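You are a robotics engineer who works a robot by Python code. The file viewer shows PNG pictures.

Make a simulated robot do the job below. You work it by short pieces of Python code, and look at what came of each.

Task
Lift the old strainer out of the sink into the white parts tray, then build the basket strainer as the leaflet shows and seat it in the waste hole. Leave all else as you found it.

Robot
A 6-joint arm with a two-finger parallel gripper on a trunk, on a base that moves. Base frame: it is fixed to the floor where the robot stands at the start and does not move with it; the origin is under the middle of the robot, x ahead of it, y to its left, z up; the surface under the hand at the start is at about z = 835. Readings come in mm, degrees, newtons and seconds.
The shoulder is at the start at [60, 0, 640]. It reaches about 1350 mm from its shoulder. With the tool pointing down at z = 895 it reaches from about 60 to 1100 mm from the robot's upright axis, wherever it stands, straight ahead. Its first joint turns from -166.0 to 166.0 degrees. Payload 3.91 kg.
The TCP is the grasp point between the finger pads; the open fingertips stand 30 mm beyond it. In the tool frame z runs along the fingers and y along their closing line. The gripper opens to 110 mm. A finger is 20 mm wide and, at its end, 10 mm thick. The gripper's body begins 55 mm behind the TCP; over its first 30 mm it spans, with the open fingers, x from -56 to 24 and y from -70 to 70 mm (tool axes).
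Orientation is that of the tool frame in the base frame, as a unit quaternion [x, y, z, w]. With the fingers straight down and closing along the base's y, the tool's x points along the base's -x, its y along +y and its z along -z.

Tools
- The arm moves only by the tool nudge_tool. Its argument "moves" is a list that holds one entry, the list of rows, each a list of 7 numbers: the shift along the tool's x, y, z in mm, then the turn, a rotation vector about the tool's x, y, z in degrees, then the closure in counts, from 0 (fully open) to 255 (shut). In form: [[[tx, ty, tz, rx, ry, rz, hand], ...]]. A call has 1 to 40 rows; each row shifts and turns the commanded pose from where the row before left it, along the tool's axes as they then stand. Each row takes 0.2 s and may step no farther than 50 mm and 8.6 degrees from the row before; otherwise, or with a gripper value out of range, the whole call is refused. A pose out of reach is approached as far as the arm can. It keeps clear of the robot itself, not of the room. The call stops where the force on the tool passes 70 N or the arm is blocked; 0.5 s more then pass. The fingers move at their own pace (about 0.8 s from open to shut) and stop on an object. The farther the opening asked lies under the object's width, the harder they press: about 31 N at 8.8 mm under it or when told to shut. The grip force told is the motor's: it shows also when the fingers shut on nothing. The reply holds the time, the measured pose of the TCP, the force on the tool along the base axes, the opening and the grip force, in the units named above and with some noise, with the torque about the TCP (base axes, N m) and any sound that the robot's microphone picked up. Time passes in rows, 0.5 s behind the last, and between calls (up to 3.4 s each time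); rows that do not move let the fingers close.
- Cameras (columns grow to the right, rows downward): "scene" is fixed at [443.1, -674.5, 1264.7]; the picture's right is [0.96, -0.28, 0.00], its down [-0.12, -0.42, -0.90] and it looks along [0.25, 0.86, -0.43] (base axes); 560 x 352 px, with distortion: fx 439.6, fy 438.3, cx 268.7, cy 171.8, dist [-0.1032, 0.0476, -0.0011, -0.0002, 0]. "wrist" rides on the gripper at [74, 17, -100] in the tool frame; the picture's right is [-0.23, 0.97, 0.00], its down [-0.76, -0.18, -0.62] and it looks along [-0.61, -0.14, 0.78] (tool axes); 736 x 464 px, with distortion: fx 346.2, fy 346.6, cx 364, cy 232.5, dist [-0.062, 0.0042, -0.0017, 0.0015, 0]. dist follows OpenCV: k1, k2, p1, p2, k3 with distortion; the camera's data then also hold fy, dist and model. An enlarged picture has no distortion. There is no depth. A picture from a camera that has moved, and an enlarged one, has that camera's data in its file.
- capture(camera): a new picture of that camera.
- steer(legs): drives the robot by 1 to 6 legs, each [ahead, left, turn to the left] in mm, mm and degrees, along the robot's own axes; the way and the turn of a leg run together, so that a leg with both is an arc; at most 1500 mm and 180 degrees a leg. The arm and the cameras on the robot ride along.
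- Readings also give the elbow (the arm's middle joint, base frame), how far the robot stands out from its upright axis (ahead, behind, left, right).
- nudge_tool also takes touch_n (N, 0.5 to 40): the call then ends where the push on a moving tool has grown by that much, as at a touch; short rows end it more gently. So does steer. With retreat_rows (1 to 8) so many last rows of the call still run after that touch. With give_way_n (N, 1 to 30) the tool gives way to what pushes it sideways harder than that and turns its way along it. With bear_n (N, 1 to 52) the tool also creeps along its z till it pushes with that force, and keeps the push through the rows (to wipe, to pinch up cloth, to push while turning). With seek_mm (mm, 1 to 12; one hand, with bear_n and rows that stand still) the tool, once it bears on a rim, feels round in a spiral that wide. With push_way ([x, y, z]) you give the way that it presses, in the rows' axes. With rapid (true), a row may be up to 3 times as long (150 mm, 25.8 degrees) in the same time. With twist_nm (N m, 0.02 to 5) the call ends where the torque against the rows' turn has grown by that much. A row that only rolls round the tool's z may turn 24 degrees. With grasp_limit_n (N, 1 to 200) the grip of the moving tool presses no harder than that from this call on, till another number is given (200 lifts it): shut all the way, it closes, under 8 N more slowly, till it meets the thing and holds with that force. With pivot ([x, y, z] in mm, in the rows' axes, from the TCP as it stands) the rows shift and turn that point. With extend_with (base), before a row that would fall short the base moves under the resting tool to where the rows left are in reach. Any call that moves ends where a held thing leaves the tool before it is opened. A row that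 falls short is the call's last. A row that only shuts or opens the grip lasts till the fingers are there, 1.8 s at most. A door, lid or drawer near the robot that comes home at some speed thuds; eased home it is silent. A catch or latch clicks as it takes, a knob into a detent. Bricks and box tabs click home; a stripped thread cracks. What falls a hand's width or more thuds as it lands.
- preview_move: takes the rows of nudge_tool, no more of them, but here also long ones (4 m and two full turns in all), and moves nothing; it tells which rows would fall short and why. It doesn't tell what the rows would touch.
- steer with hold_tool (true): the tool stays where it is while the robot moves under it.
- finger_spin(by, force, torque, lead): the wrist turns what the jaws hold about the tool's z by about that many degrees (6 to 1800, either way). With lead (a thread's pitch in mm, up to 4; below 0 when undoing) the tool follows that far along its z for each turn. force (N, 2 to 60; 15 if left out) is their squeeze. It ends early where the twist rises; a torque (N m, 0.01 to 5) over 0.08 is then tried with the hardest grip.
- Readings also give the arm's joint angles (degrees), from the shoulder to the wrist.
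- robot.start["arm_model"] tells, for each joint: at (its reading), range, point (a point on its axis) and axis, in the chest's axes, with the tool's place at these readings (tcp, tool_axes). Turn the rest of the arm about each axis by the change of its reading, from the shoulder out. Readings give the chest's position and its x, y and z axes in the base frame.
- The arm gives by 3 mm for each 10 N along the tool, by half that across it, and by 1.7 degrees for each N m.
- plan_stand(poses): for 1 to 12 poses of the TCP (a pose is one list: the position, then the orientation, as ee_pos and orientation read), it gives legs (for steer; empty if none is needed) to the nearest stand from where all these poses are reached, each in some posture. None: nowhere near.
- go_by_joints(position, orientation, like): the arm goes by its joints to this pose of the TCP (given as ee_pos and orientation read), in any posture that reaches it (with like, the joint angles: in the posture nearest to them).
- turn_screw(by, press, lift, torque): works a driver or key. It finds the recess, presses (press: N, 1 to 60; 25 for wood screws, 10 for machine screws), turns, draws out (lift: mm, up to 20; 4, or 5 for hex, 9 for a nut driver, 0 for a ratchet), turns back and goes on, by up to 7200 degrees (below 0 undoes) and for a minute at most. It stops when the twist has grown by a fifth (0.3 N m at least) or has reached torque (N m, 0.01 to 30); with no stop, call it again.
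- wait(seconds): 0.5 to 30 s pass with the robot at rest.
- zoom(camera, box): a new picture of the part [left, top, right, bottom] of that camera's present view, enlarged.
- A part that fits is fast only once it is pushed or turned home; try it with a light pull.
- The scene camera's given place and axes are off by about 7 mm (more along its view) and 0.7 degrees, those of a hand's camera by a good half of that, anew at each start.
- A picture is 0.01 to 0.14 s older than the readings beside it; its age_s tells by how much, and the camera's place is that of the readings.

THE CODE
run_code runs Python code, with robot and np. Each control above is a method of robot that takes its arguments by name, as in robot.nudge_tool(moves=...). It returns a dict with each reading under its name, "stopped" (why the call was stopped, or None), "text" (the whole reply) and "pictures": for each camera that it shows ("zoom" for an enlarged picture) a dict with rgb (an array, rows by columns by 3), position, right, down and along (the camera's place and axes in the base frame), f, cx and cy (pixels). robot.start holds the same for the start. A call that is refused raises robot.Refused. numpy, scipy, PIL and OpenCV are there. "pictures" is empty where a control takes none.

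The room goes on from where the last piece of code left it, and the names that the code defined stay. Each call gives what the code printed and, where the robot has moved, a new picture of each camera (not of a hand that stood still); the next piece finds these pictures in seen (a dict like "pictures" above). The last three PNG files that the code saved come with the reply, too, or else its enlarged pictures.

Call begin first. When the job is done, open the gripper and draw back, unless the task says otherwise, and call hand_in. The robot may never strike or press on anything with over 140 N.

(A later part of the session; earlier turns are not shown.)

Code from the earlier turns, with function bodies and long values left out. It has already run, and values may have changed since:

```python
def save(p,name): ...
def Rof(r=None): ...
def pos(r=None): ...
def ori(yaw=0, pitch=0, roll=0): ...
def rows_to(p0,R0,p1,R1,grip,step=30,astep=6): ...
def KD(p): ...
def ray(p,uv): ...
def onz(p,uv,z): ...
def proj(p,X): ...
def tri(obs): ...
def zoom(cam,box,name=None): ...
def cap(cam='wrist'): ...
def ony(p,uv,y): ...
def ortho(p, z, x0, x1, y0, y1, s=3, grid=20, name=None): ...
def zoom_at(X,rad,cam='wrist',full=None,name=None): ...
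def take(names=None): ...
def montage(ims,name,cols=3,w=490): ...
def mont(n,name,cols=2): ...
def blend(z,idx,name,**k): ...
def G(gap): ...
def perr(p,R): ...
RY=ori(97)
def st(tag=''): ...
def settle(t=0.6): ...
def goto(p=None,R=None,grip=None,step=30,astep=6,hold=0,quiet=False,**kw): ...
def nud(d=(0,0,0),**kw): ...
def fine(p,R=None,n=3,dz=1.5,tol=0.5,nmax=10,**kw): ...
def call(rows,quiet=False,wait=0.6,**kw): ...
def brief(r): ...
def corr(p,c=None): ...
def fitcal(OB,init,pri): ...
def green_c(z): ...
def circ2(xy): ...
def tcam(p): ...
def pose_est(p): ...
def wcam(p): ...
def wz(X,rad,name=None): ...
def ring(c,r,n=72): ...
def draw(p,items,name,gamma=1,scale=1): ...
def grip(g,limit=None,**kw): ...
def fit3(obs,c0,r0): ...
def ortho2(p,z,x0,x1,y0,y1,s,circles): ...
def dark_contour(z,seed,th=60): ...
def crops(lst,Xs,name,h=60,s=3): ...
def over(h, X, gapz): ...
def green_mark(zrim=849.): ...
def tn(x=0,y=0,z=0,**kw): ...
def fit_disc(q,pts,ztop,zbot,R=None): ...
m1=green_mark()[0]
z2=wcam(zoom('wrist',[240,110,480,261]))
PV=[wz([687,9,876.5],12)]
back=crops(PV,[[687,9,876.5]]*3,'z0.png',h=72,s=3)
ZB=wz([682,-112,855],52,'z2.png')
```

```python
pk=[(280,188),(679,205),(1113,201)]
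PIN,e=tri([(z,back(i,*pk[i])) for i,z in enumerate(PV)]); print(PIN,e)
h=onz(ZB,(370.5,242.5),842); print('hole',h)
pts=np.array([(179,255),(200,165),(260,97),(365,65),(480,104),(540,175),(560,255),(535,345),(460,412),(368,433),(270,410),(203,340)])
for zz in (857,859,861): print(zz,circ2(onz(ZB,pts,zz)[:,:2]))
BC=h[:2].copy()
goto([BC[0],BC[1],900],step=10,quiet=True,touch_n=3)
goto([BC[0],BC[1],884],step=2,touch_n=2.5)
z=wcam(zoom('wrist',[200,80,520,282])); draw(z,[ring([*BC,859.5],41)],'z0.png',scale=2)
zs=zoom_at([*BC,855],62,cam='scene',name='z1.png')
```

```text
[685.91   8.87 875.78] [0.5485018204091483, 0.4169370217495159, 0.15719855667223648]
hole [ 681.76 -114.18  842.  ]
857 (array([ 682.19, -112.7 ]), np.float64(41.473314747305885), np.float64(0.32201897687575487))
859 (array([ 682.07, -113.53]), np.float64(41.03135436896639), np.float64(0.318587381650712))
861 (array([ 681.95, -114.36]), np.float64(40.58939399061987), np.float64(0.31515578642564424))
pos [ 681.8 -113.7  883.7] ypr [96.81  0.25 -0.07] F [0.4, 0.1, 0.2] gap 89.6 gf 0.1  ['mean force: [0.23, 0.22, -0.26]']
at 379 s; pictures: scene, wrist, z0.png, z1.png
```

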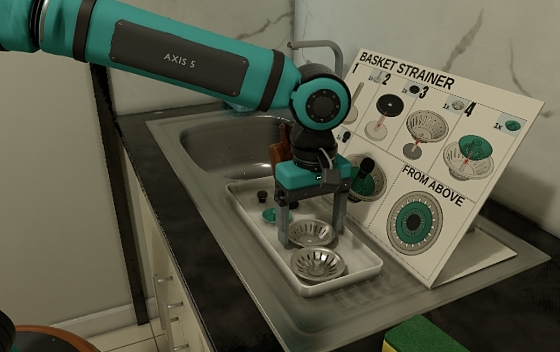

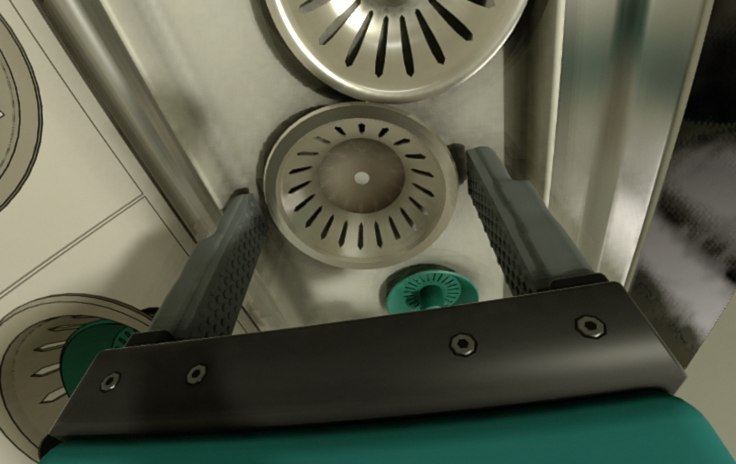

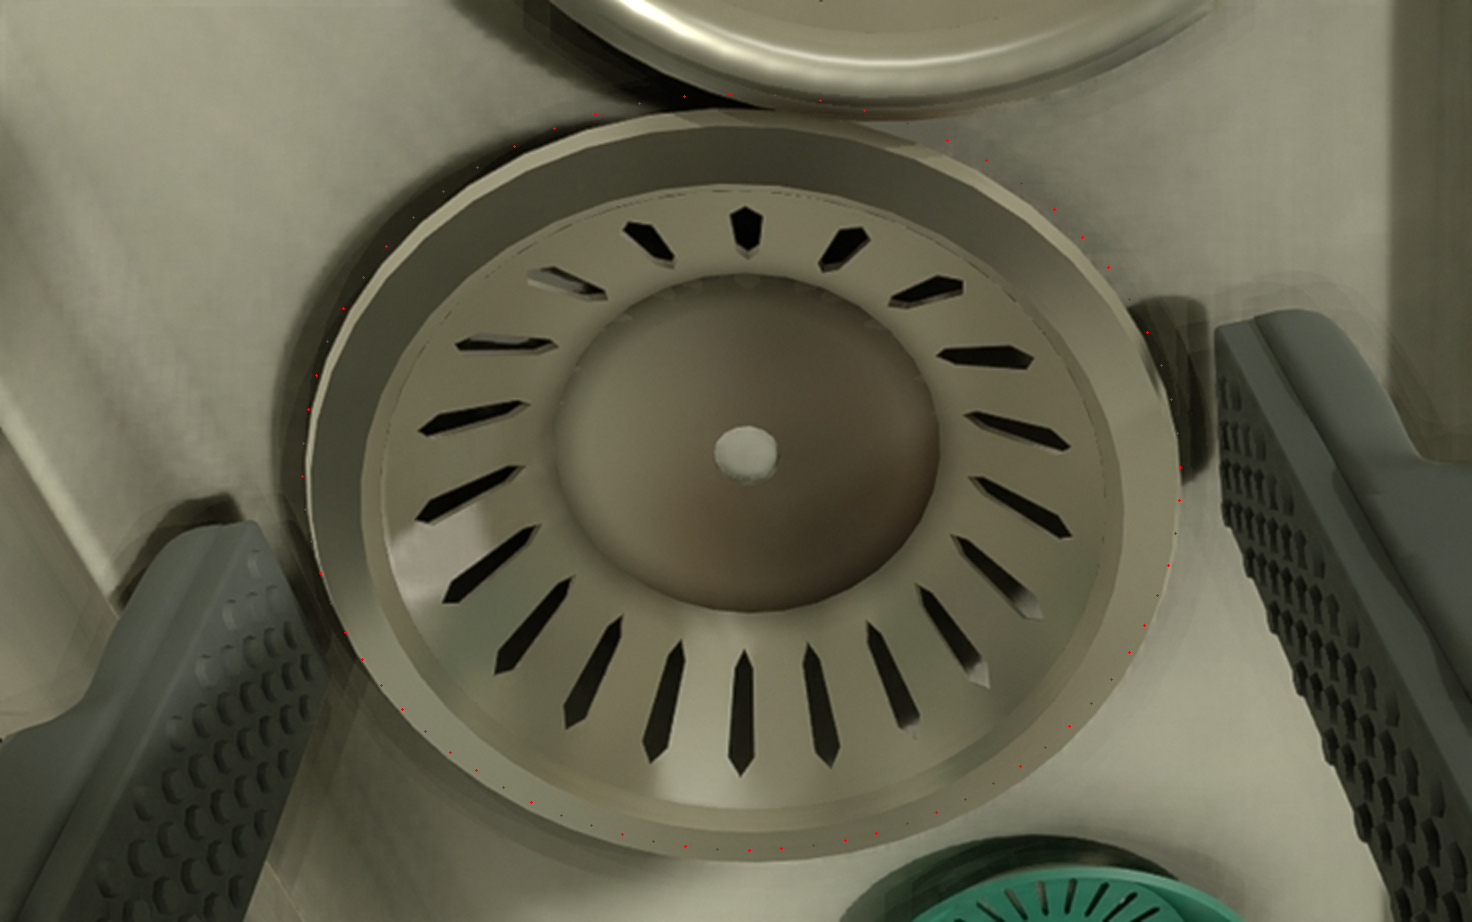

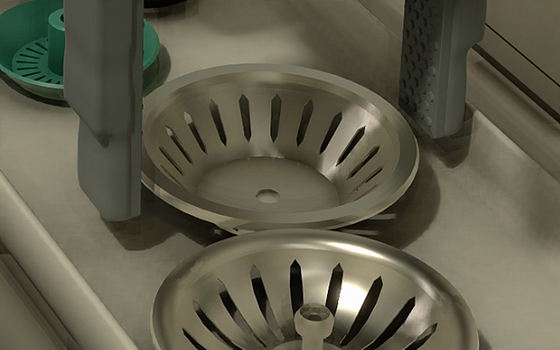

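```python
grip(255,30)
HB0=wcam(zoom('wrist',[200,80,520,282])); print(HB0['t'])
nud((0,3,6),step=1,touch_n=4)
goto([682,-108,945],step=8)
HB=tcam(zoom('wrist',[200,80,520,282])); draw(HB,[],'z0.png',scale=2)
HBz=tcam(zoom('wrist',[300,140,422,217])); draw(HBz,[],'z1.png',scale=2)
zs=zoom_at(pos()-[0,0,30],55,cam='scene',name='z2.png')
```

```text
pos [ 681.7 -113.9  883.7] ypr [96.89 -0.01  0.16] F [0.4, 0.2, 0.5] gap 77.2 gf 30.6  ['mean force: [0.46, -0.09, 0.51]', 'mean force: [0.44, 0.39, 0.95]']
[ 682.04 -114.28  884.  ]
pos [ 683.1 -111.1  891.7] ypr [96.9   0.15  0.17] F [0.0, -0.1, -0.2] gap 77.2 gf 31.2  ['mean force: [-0.26, 0.07, -0.05]']
pos [ 681.8 -108.9  945.4] ypr [96.9   0.15  0.17] F [0.0, 0.7, -0.3] gap 77.2 gf 31.1  ['mean force: [-0.07, 0.26, -0.5]']
at 386 s; pictures: scene, wrist, z0.png, z1.png, z2.png
```

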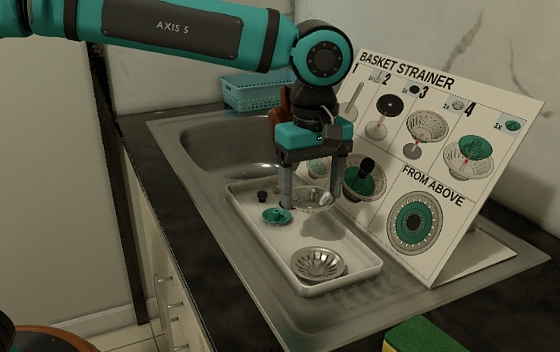

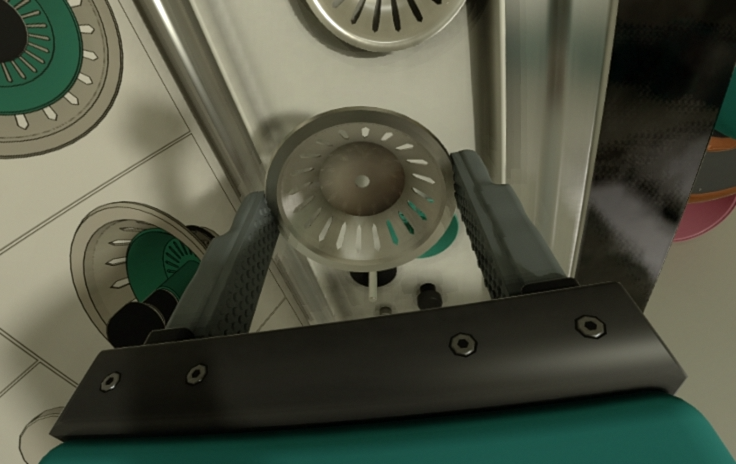

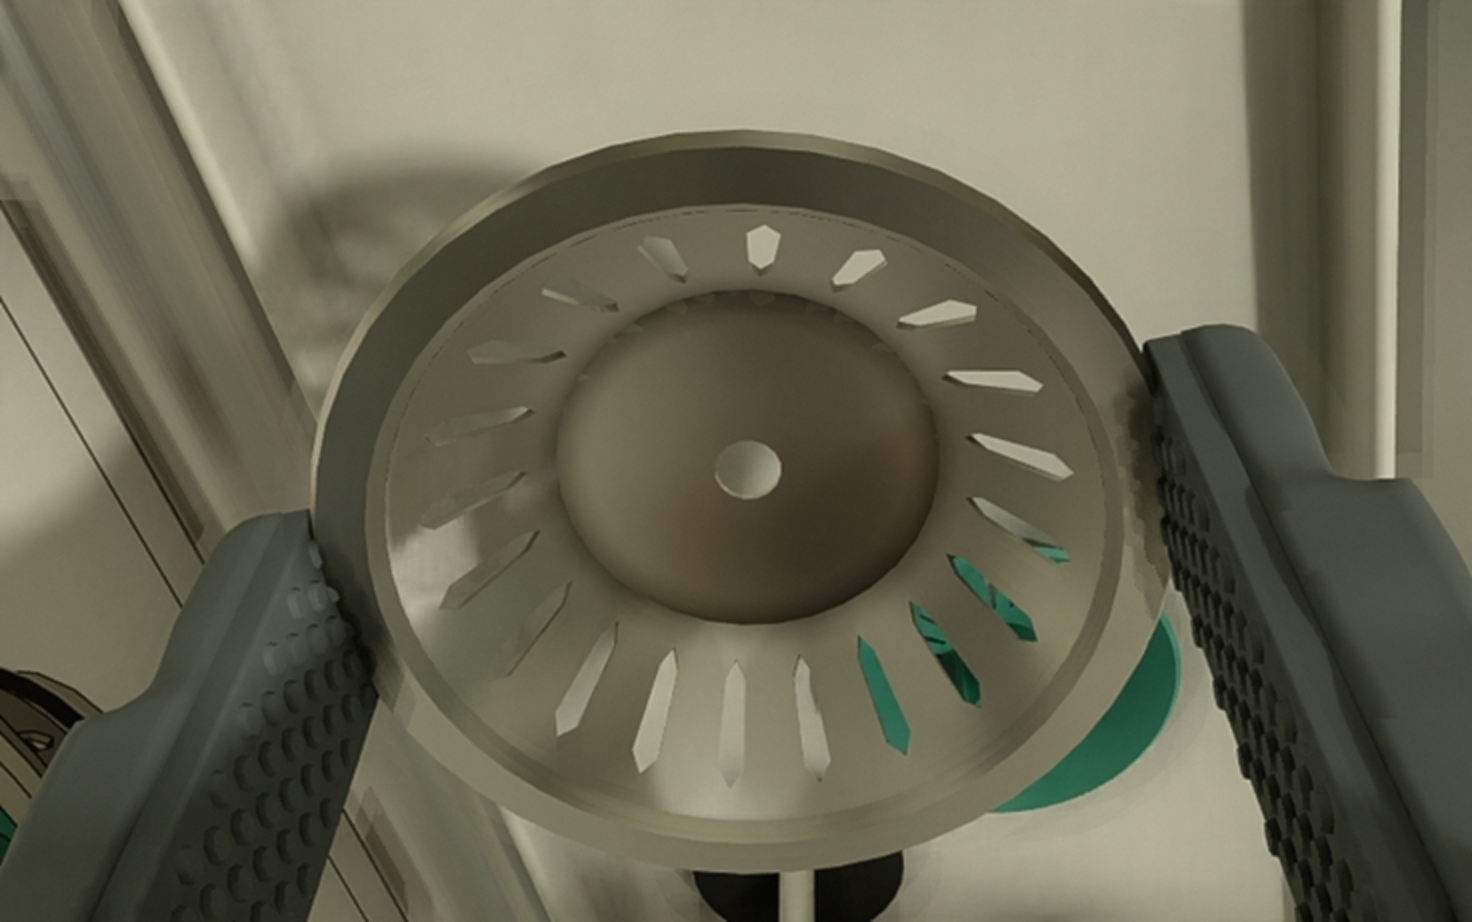

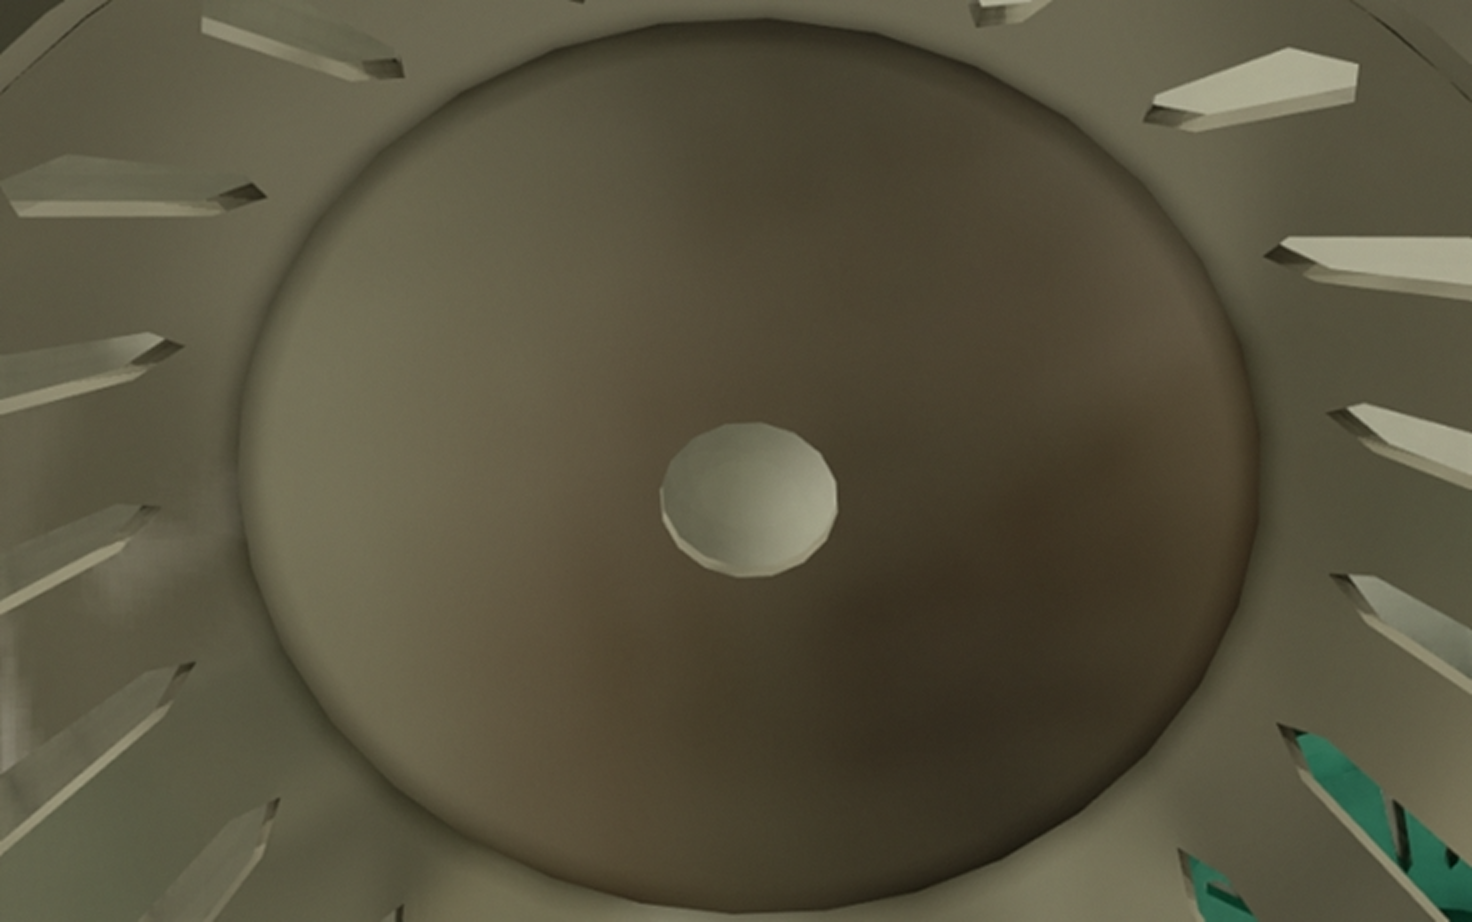

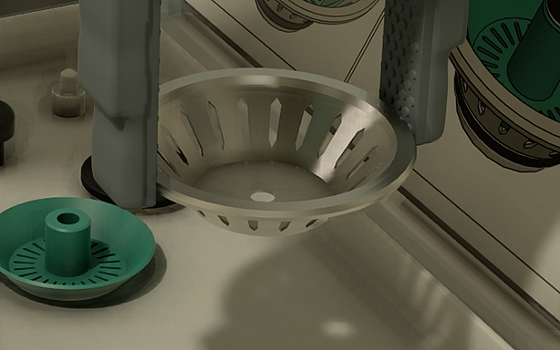

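```python
fl0=np.array([(556,440),(610,322),(745,273),(880,322),(940,445),(890,560),(750,612),(612,560)])/2
for zz in (841,842): print(circ2(onz(z,fl0,zz)[:,:2]))
fl=np.array([(240,460),(290,250),(460,92),(750,19),(980,68),(1200,265),(1259,470),(1200,685),(1000,860),(760,913),(555,877),(330,720)])/2
for zz in (41,42.3,43.5): print(zz,circ2(onz(HBz,fl,zz)[:,:2]))
hb=onz(HBz,(748.5/2,499.5/2),42.3); print(hb,np.linalg.norm(onz(HBz,(660/2,499/2),42.3)-onz(HBz,(837/2,499/2),42.3)))
hb_bot=hb+[0,0,0.8]
PIN[2]=876.2
T=over(hb_bot,PIN,2.5); goto([T[0],T[1],945],step=15,quiet=True); goto(T+[0,0,6],step=6,quiet=True); goto(T,step=2,touch_n=2)
z2=wcam(zoom('wrist',[300,140,422,217])); print(z2['t']+z2['R'].apply(hb_bot)-PIN)
draw(z2,[ring(PIN,1.7,16),ring(PIN-[0,0,1.5],3,24)],'z0.png',gamma=0.7,scale=2)
zs=zoom_at([686,9,875],48,cam='scene',name='z1.png')
```

```text
(array([ 681.42, -112.41]), np.float64(20.09546460544755), np.float64(0.10598646619608915))
(array([ 681.35, -112.97]), np.float64(19.9546617159359), np.float64(0.10524385083568515))
41 (array([-1.9,  0.3]), np.float64(19.884365399684487), np.float64(0.11626796099237528))
42.3 (array([-2.63,  0.12]), np.float64(20.06845874218977), np.float64(0.11734439250704001))
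43.5 (array([-3.31, -0.05]), np.float64(20.2383910583485), np.float64(0.118338021597503))
[-2.61  0.14 42.3 ] 6.965069530171384
pos [686.5   7.7 921.9] ypr [96.9   0.15  0.17] F [-0.1, 0.3, 0.1] gap 77.2 gf 30.9  ['mean force: [-0.03, 0.01, -0.2]']
[-0.14  0.47  2.3 ]
at 392 s; pictures: scene, wrist, z0.png, z1.png
```

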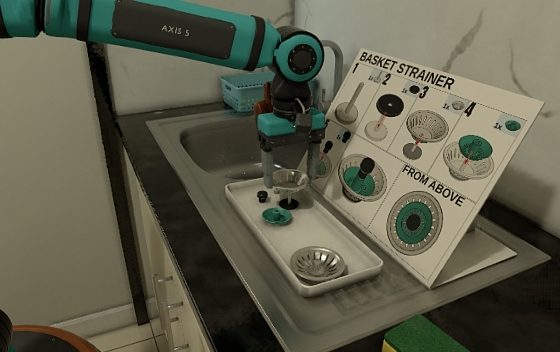

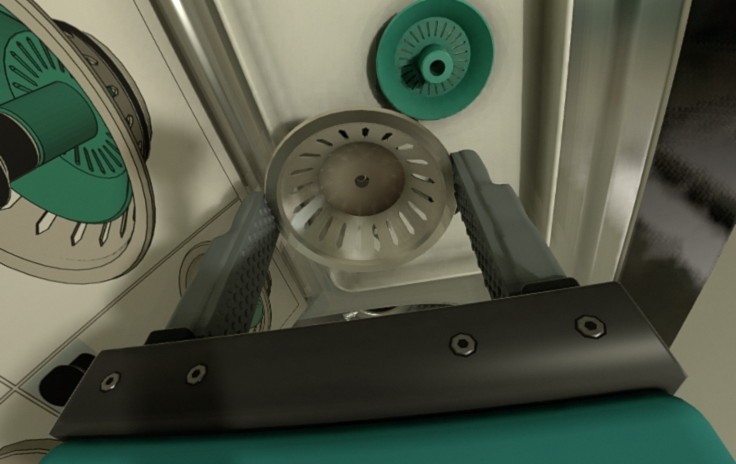

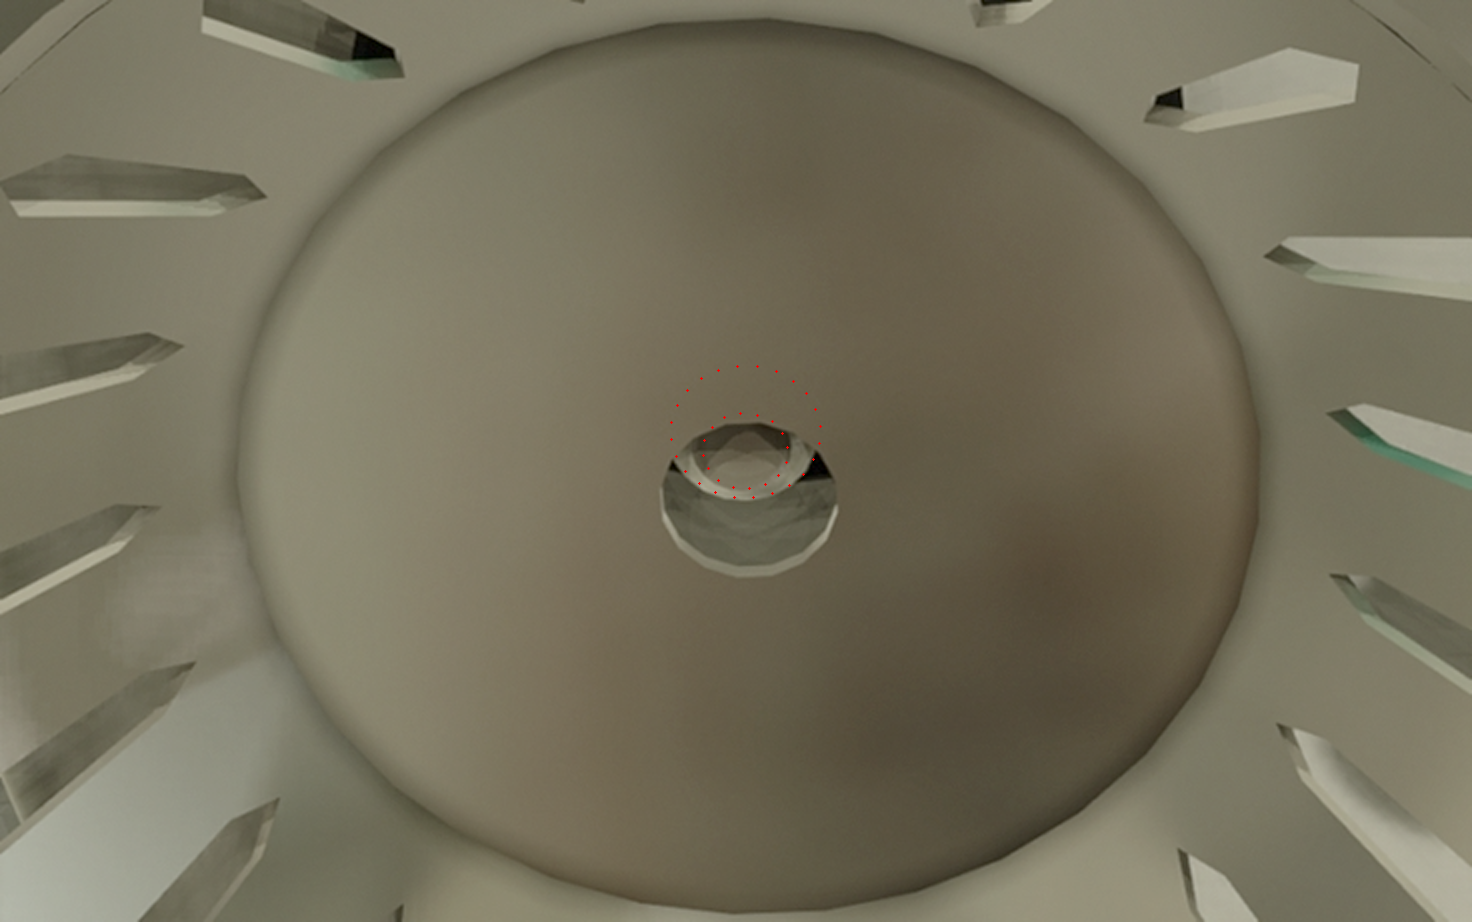

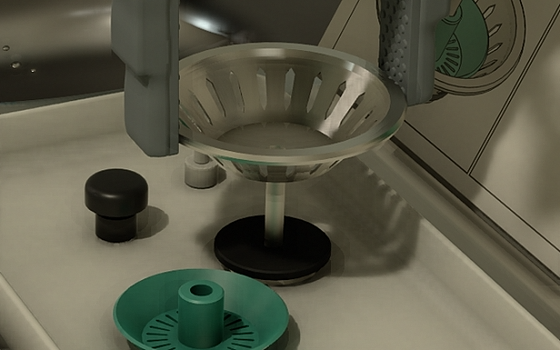

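```python
call([[0.3,-0.1,0.6,0,0,0,255]]+[[0,0,0.7,0,0,0,255]]*12,touch_n=2)
z2=wcam(zoom('wrist',[300,140,422,217])); draw(z2,[],'z0.png',gamma=0.7,scale=2)
zs=zoom_at([686,9,875],48,cam='scene',name='z1.png')
```

```text
pos [686.6   7.3 912.5] ypr [96.9   0.15  0.17] F [0.6, -0.1, -1.0] gap 77.2 gf 30.7  ['mean force: [-0.15, 0.36, -0.33]']
at 395 s; pictures: scene, wrist, z0.png, z1.png
```

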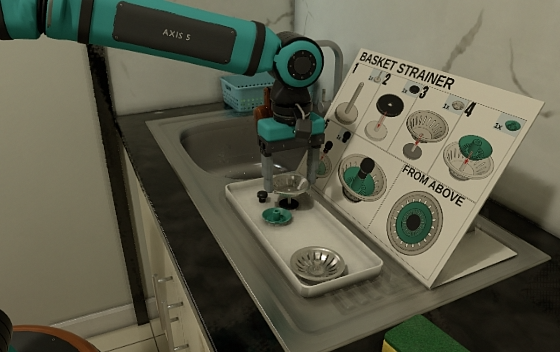

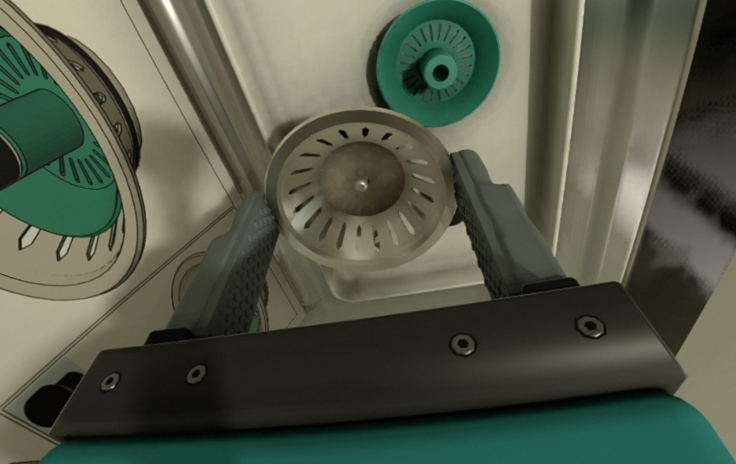

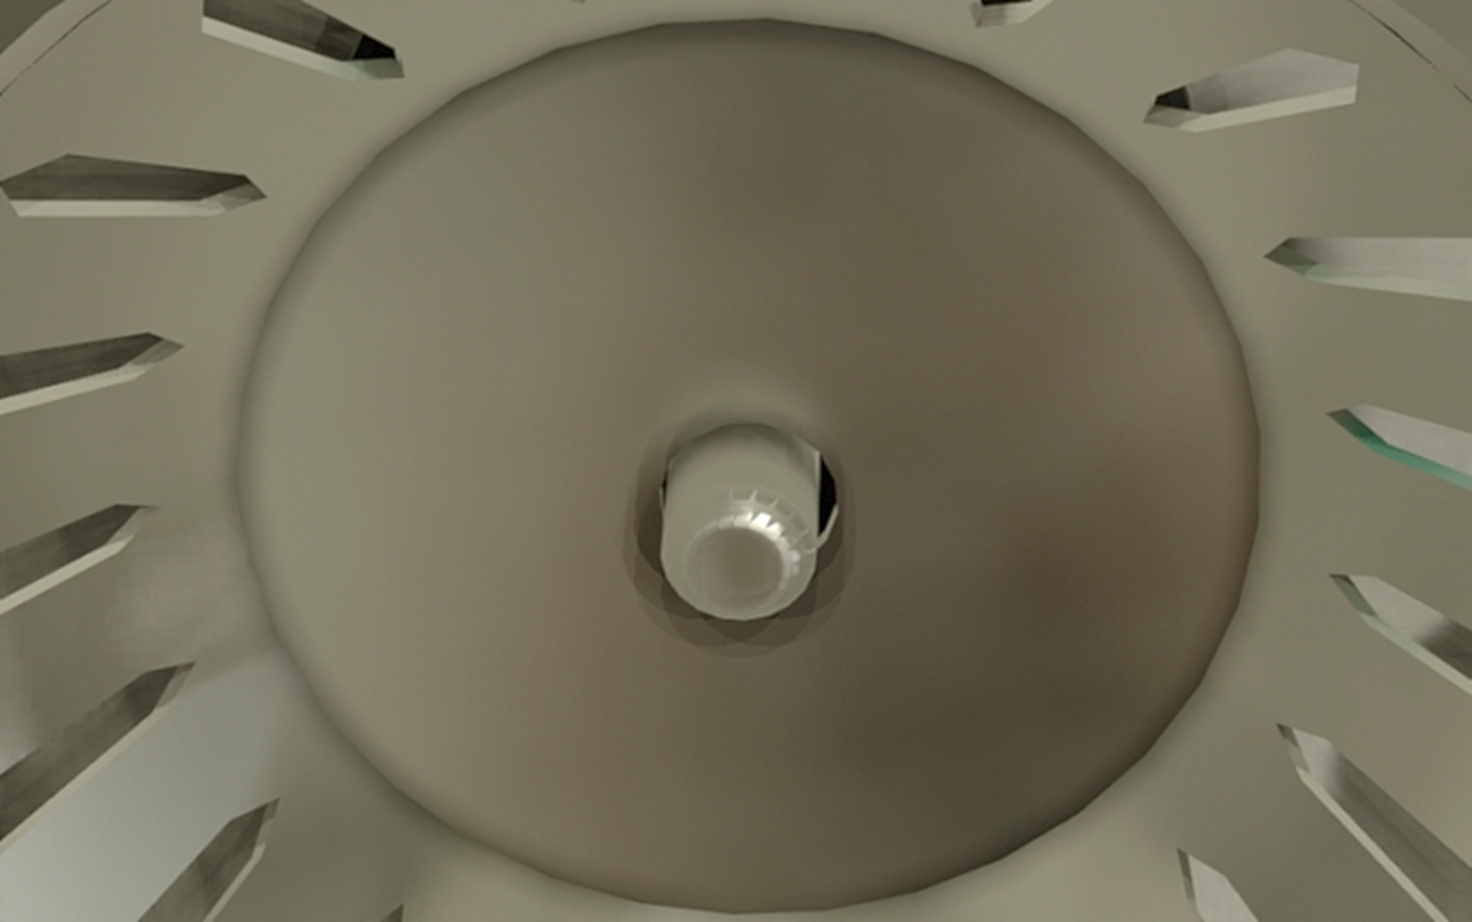

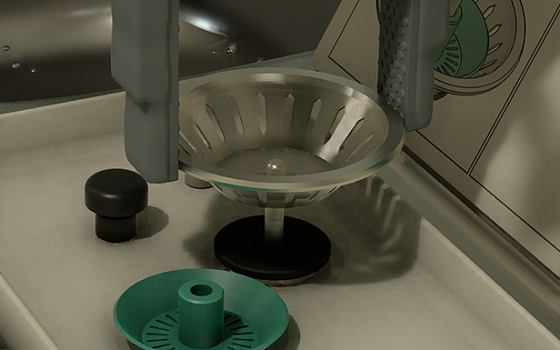

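```python
nud((0,0,-17),step=1.5,touch_n=3)
nud((0,0,-10),step=0.7,touch_n=3)
z2=wcam(zoom('wrist',[200,60,520,282])); draw(z2,[],'z0.png',gamma=0.8)
zs=zoom_at([686,9,862],55,cam='scene',name='z1.png')
```

```text
pos [686.8   5.6 896.7] ypr [96.9   0.15  0.17] F [-0.4, -0.5, -0.4] gap 77.2 gf 30.6  ['mean force: [0.17, -0.19, -0.26]']
pos [686.8   6.  889.7] ypr [96.97  0.15  0.17] F [0.3, -0.1, 1.0] gap 77.2 gf 30.7 STOP stopped in row 14: the force on the tool changed by as much as was asked; the commanded po ['mean force: [0.1, -0.54, 1.36]']
at 403 s; pictures: scene, wrist, z0.png, z1.png
```

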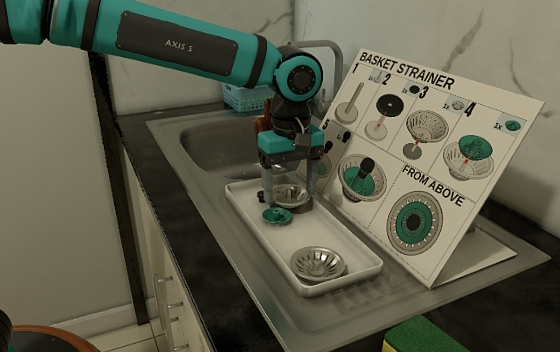

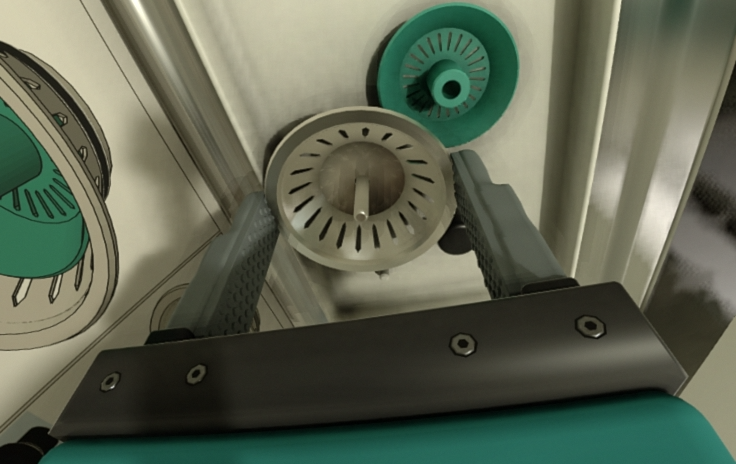

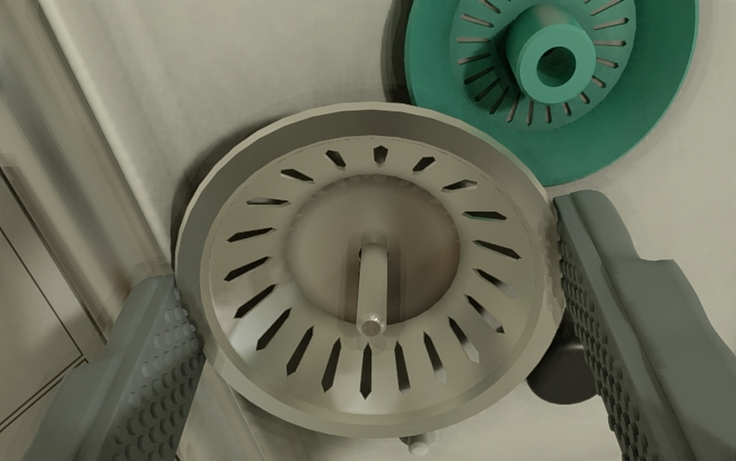

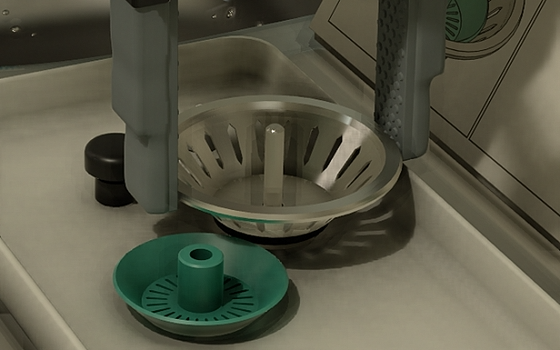

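```python
grip(G(89))
nud((0,0,40),step=5)
PV=[wz([686,9,876.2],12)]
goto([686,58,935],quiet=True); PV.append(wz([686,9,876.2],12))
goto([680,40,935],quiet=True); PV.append(wz([686,9,876.2],12))
goto([686,-45,925],quiet=True); PV.append(wz([686,9,876.2],12))
back=crops(PV,[[686,9,876.2]]*4,'z0.png',h=60,s=3)
goto([648,-32,935],ori(50),grip=G(21),quiet=True)
ZG=wz([648,-32,853],36); draw(ZG,[ring([647.94,-32.01,859.4],3.5,24),ring([647.94,-32.01,850],27.2)],'z1.png',scale=2)
```

```text
pos [686.7   6.3 889.5] ypr [96.97  0.15  0.17] F [0.6, -0.6, -0.1] gap 89.3 gf 0.0  ['mean force: [0.19, -0.1, 0.17]', 'mean force: [-0.53, -0.13, -0.51]']
pos [684.6   5.7 931. ] ypr [96.97  0.15  0.17] F [0.4, 0.0, 0.2] gap 89.3 gf 0.1  ['mean force: [-0.04, 0.23, -0.28]']
at 414 s; pictures: scene, wrist, z0.png, z1.png
```

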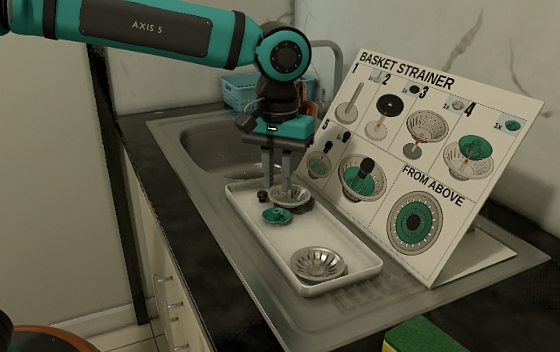

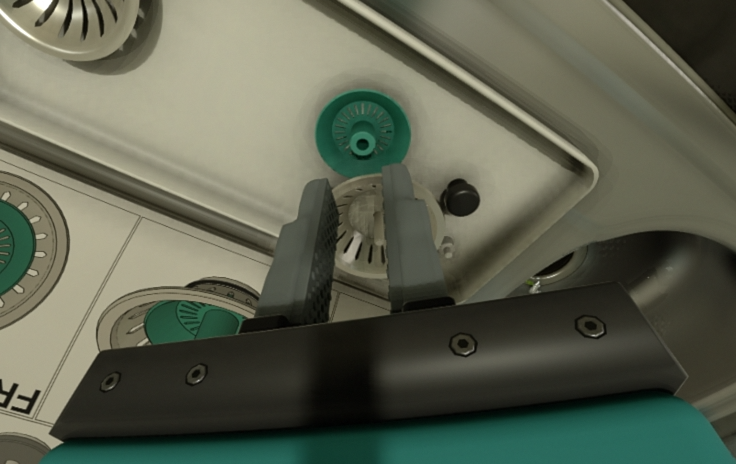

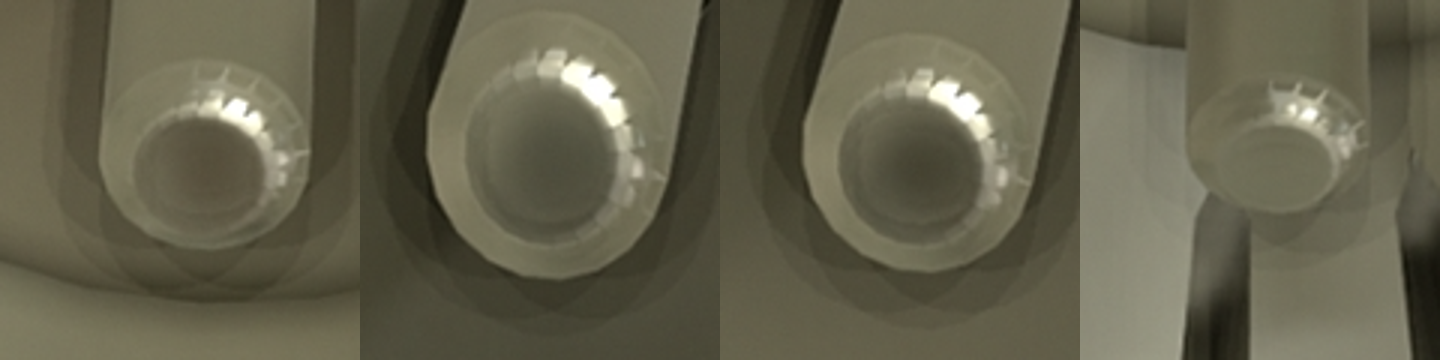

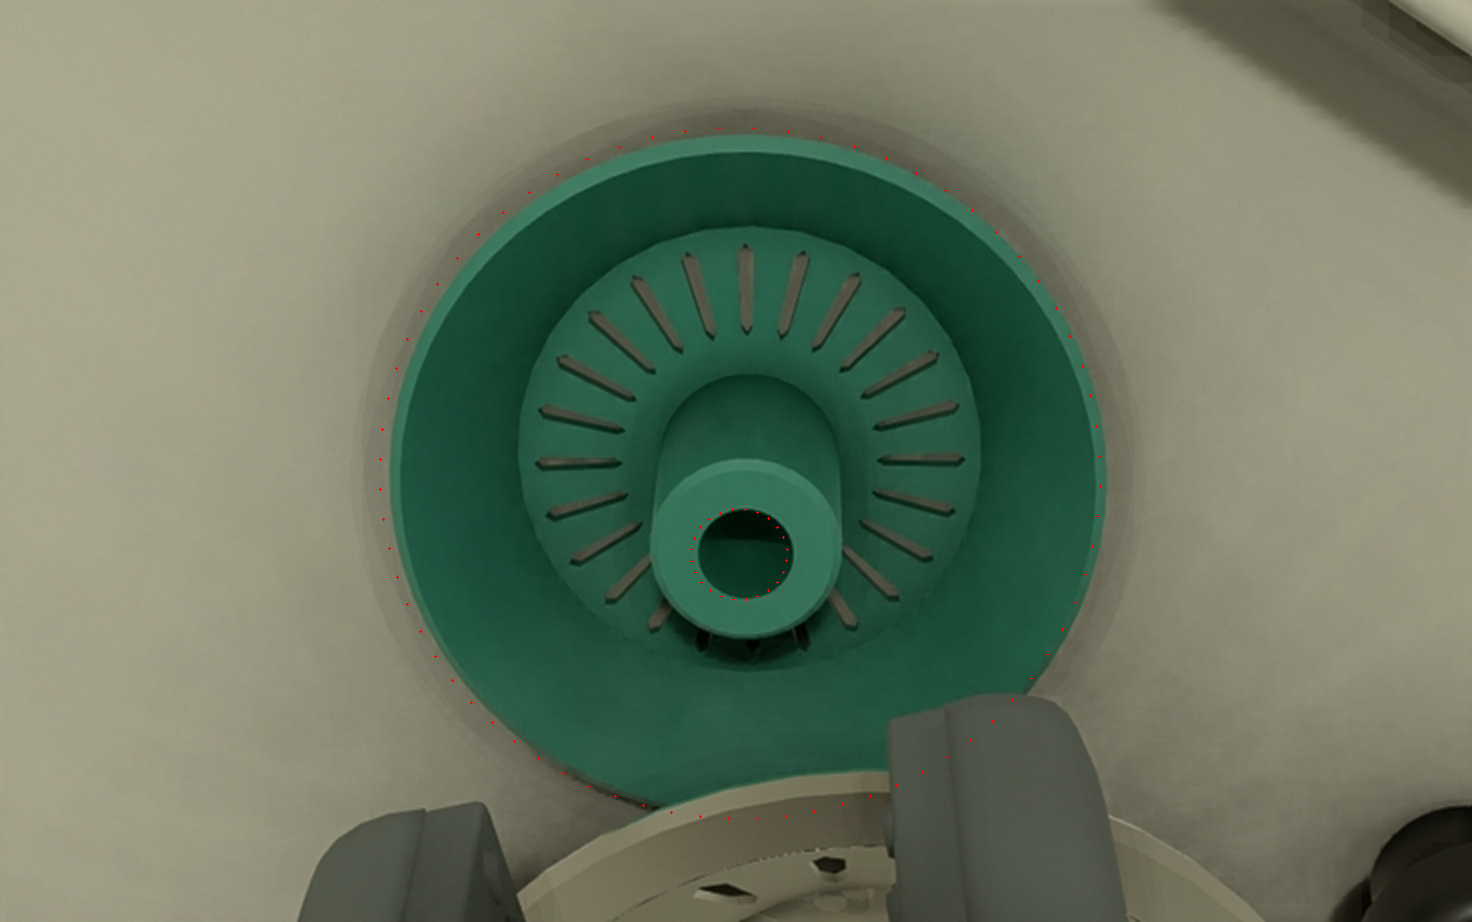

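```python
pk=[(203,177),(546,158),(915,167),(1277,170)]
PIN,e=tri([(z,back(i,*pk[i])) for i,z in enumerate(PV)]); print(PIN,e)
print(np.array([onz(z,back(i,*pk[i]),876.2) for i,z in enumerate(PV)]))
g=onz(ZG,(746/2,554/2),859.4); print(g)
c=(g[:2]+[647.94,-32.01])/2
goto([c[0],c[1],897],step=8,quiet=True,touch_n=3)
goto([c[0],c[1],880],step=1.5,touch_n=2.5)
z=wcam(zoom('wrist',[250,100,470,238])); draw(z,[],'z0.png',scale=2); print(z['t'])
zs=zoom_at([660,-15,860],55,cam='scene',name='z1.png')
```

```text
[685.61   8.58 876.35] [0.28007456157144334, 0.2712419389726108, 0.045689830805774316, 0.16473817161905613]
[[685.44   8.9  876.2 ]
 [685.85   8.48 876.2 ]
 [685.65   8.66 876.2 ]
 [685.52   8.53 876.2 ]]
[647.59 -31.58 859.4 ]
pos [647.5 -31.5 880. ] ypr [50.05  0.16  0.2 ] F [0.4, -0.3, 0.2] gap 21.7 gf 0.0  ['mean force: [0.0, -0.09, 0.16]']
[648.05 -30.98 880.06]
at 420 s; pictures: scene, wrist, z0.png, z1.png
```

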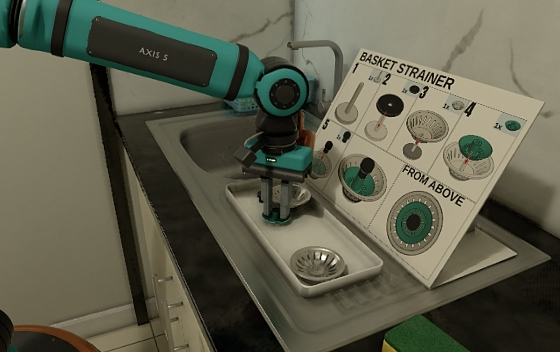

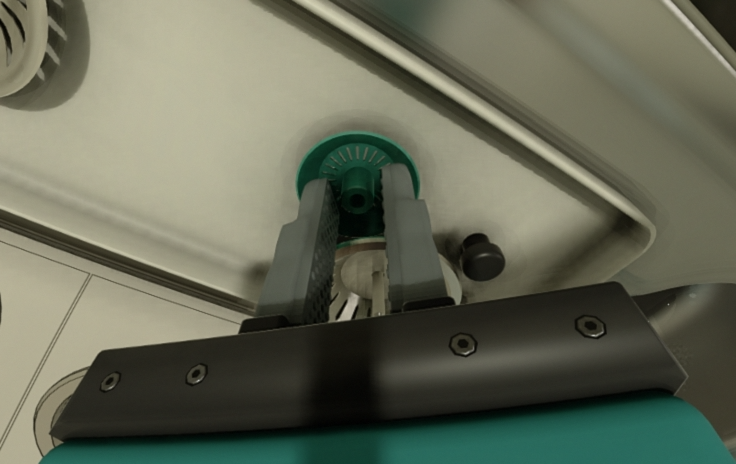

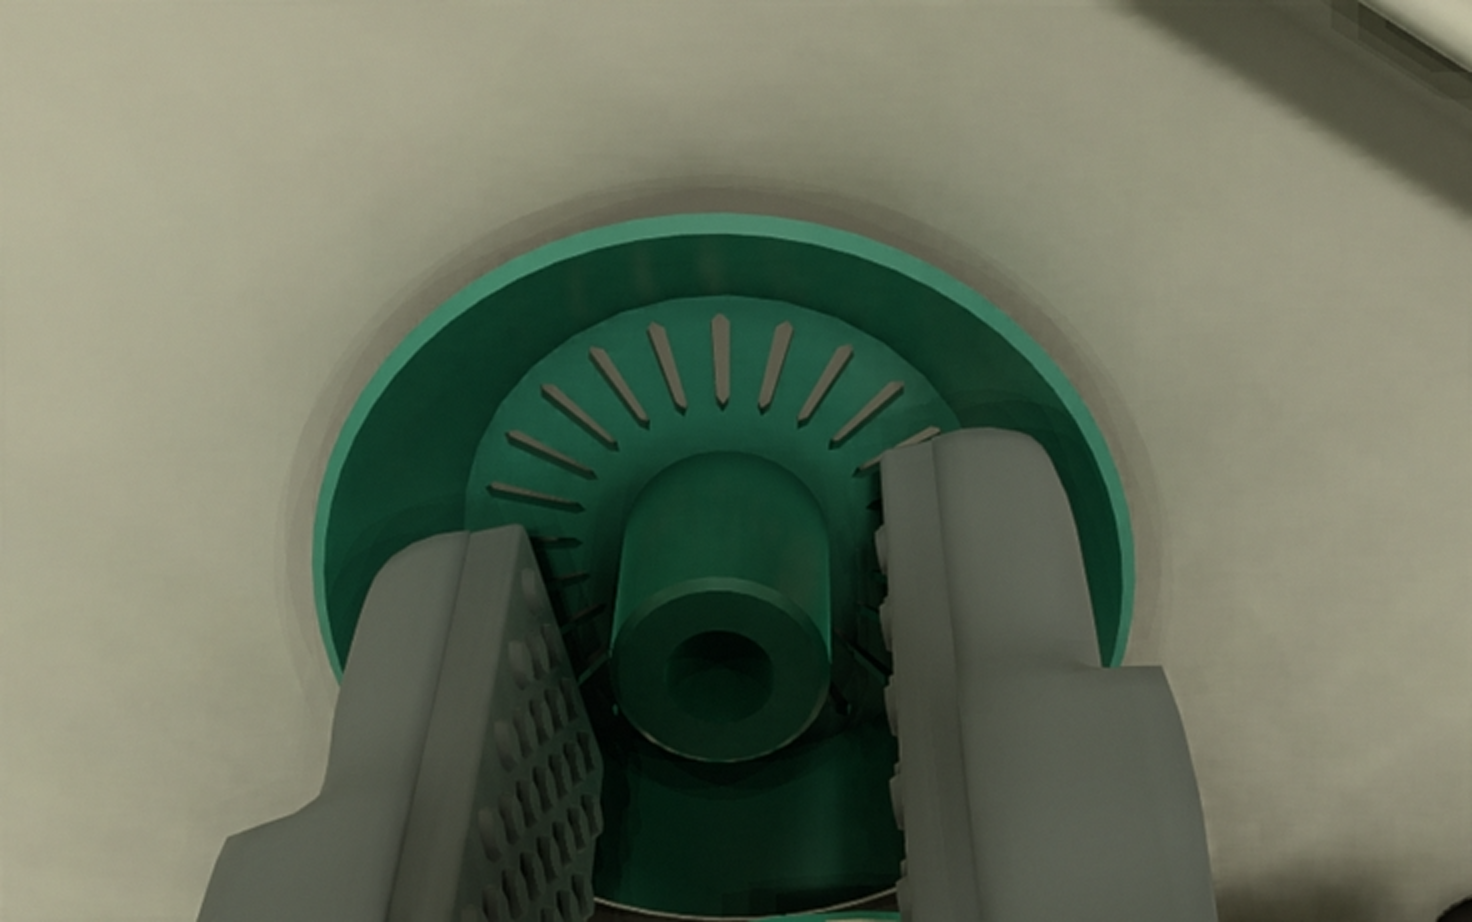

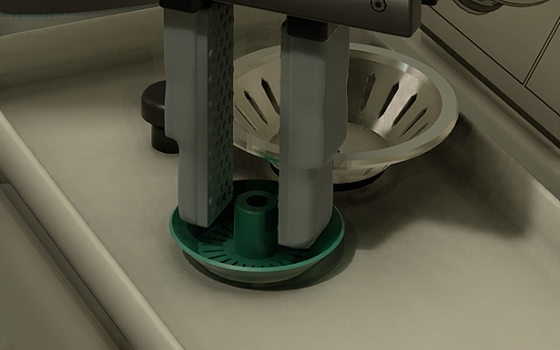

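```python
ZG2=z
print('pre',onz(tcam(z),(720/2,676/2),880.06-859.4), z['R'].inv().apply(np.array([647.8,-31.8,859.4])-z['t']))
grip(255,25)
HG0=wcam(zoom('wrist',[250,100,470,238])); print(HG0['t'])
nud((-2,-2,3),step=1,touch_n=4,quiet=True)
nud((-11,-12,1),step=3,touch_n=4,quiet=True)
nud((0,0,55),step=8)
goto([650,-30,945],RY,quiet=True)
HG=tcam(zoom('wrist',[270,118,450,231])); draw(HG,[],'z0.png',gamma=0.7,scale=2)
zs=zoom_at(pos()-[0,0,30],45,cam='scene',name='z1.png')
```

```text
pre [ 1.11 -0.78 20.66] [ 0.73 -0.41 20.66]
pos [647.4 -31.2 879.8] ypr [50.06  0.37  0.3 ] F [0.5, -0.1, 0.1] gap 13.1 gf 19.7  ['mean force: [0.43, 0.18, -0.05]', 'mean force: [0.58, -0.21, 0.14]']
[648.15 -31.26 880.94]
pos [634.7 -44.2 939.9] ypr [50.06  0.26  0.25] F [0.0, -0.3, 0.1] gap 13.1 gf 20.5  ['mean force: [0.07, 0.09, -0.2]']
at 431 s; pictures: scene, wrist, z0.png, z1.png
```

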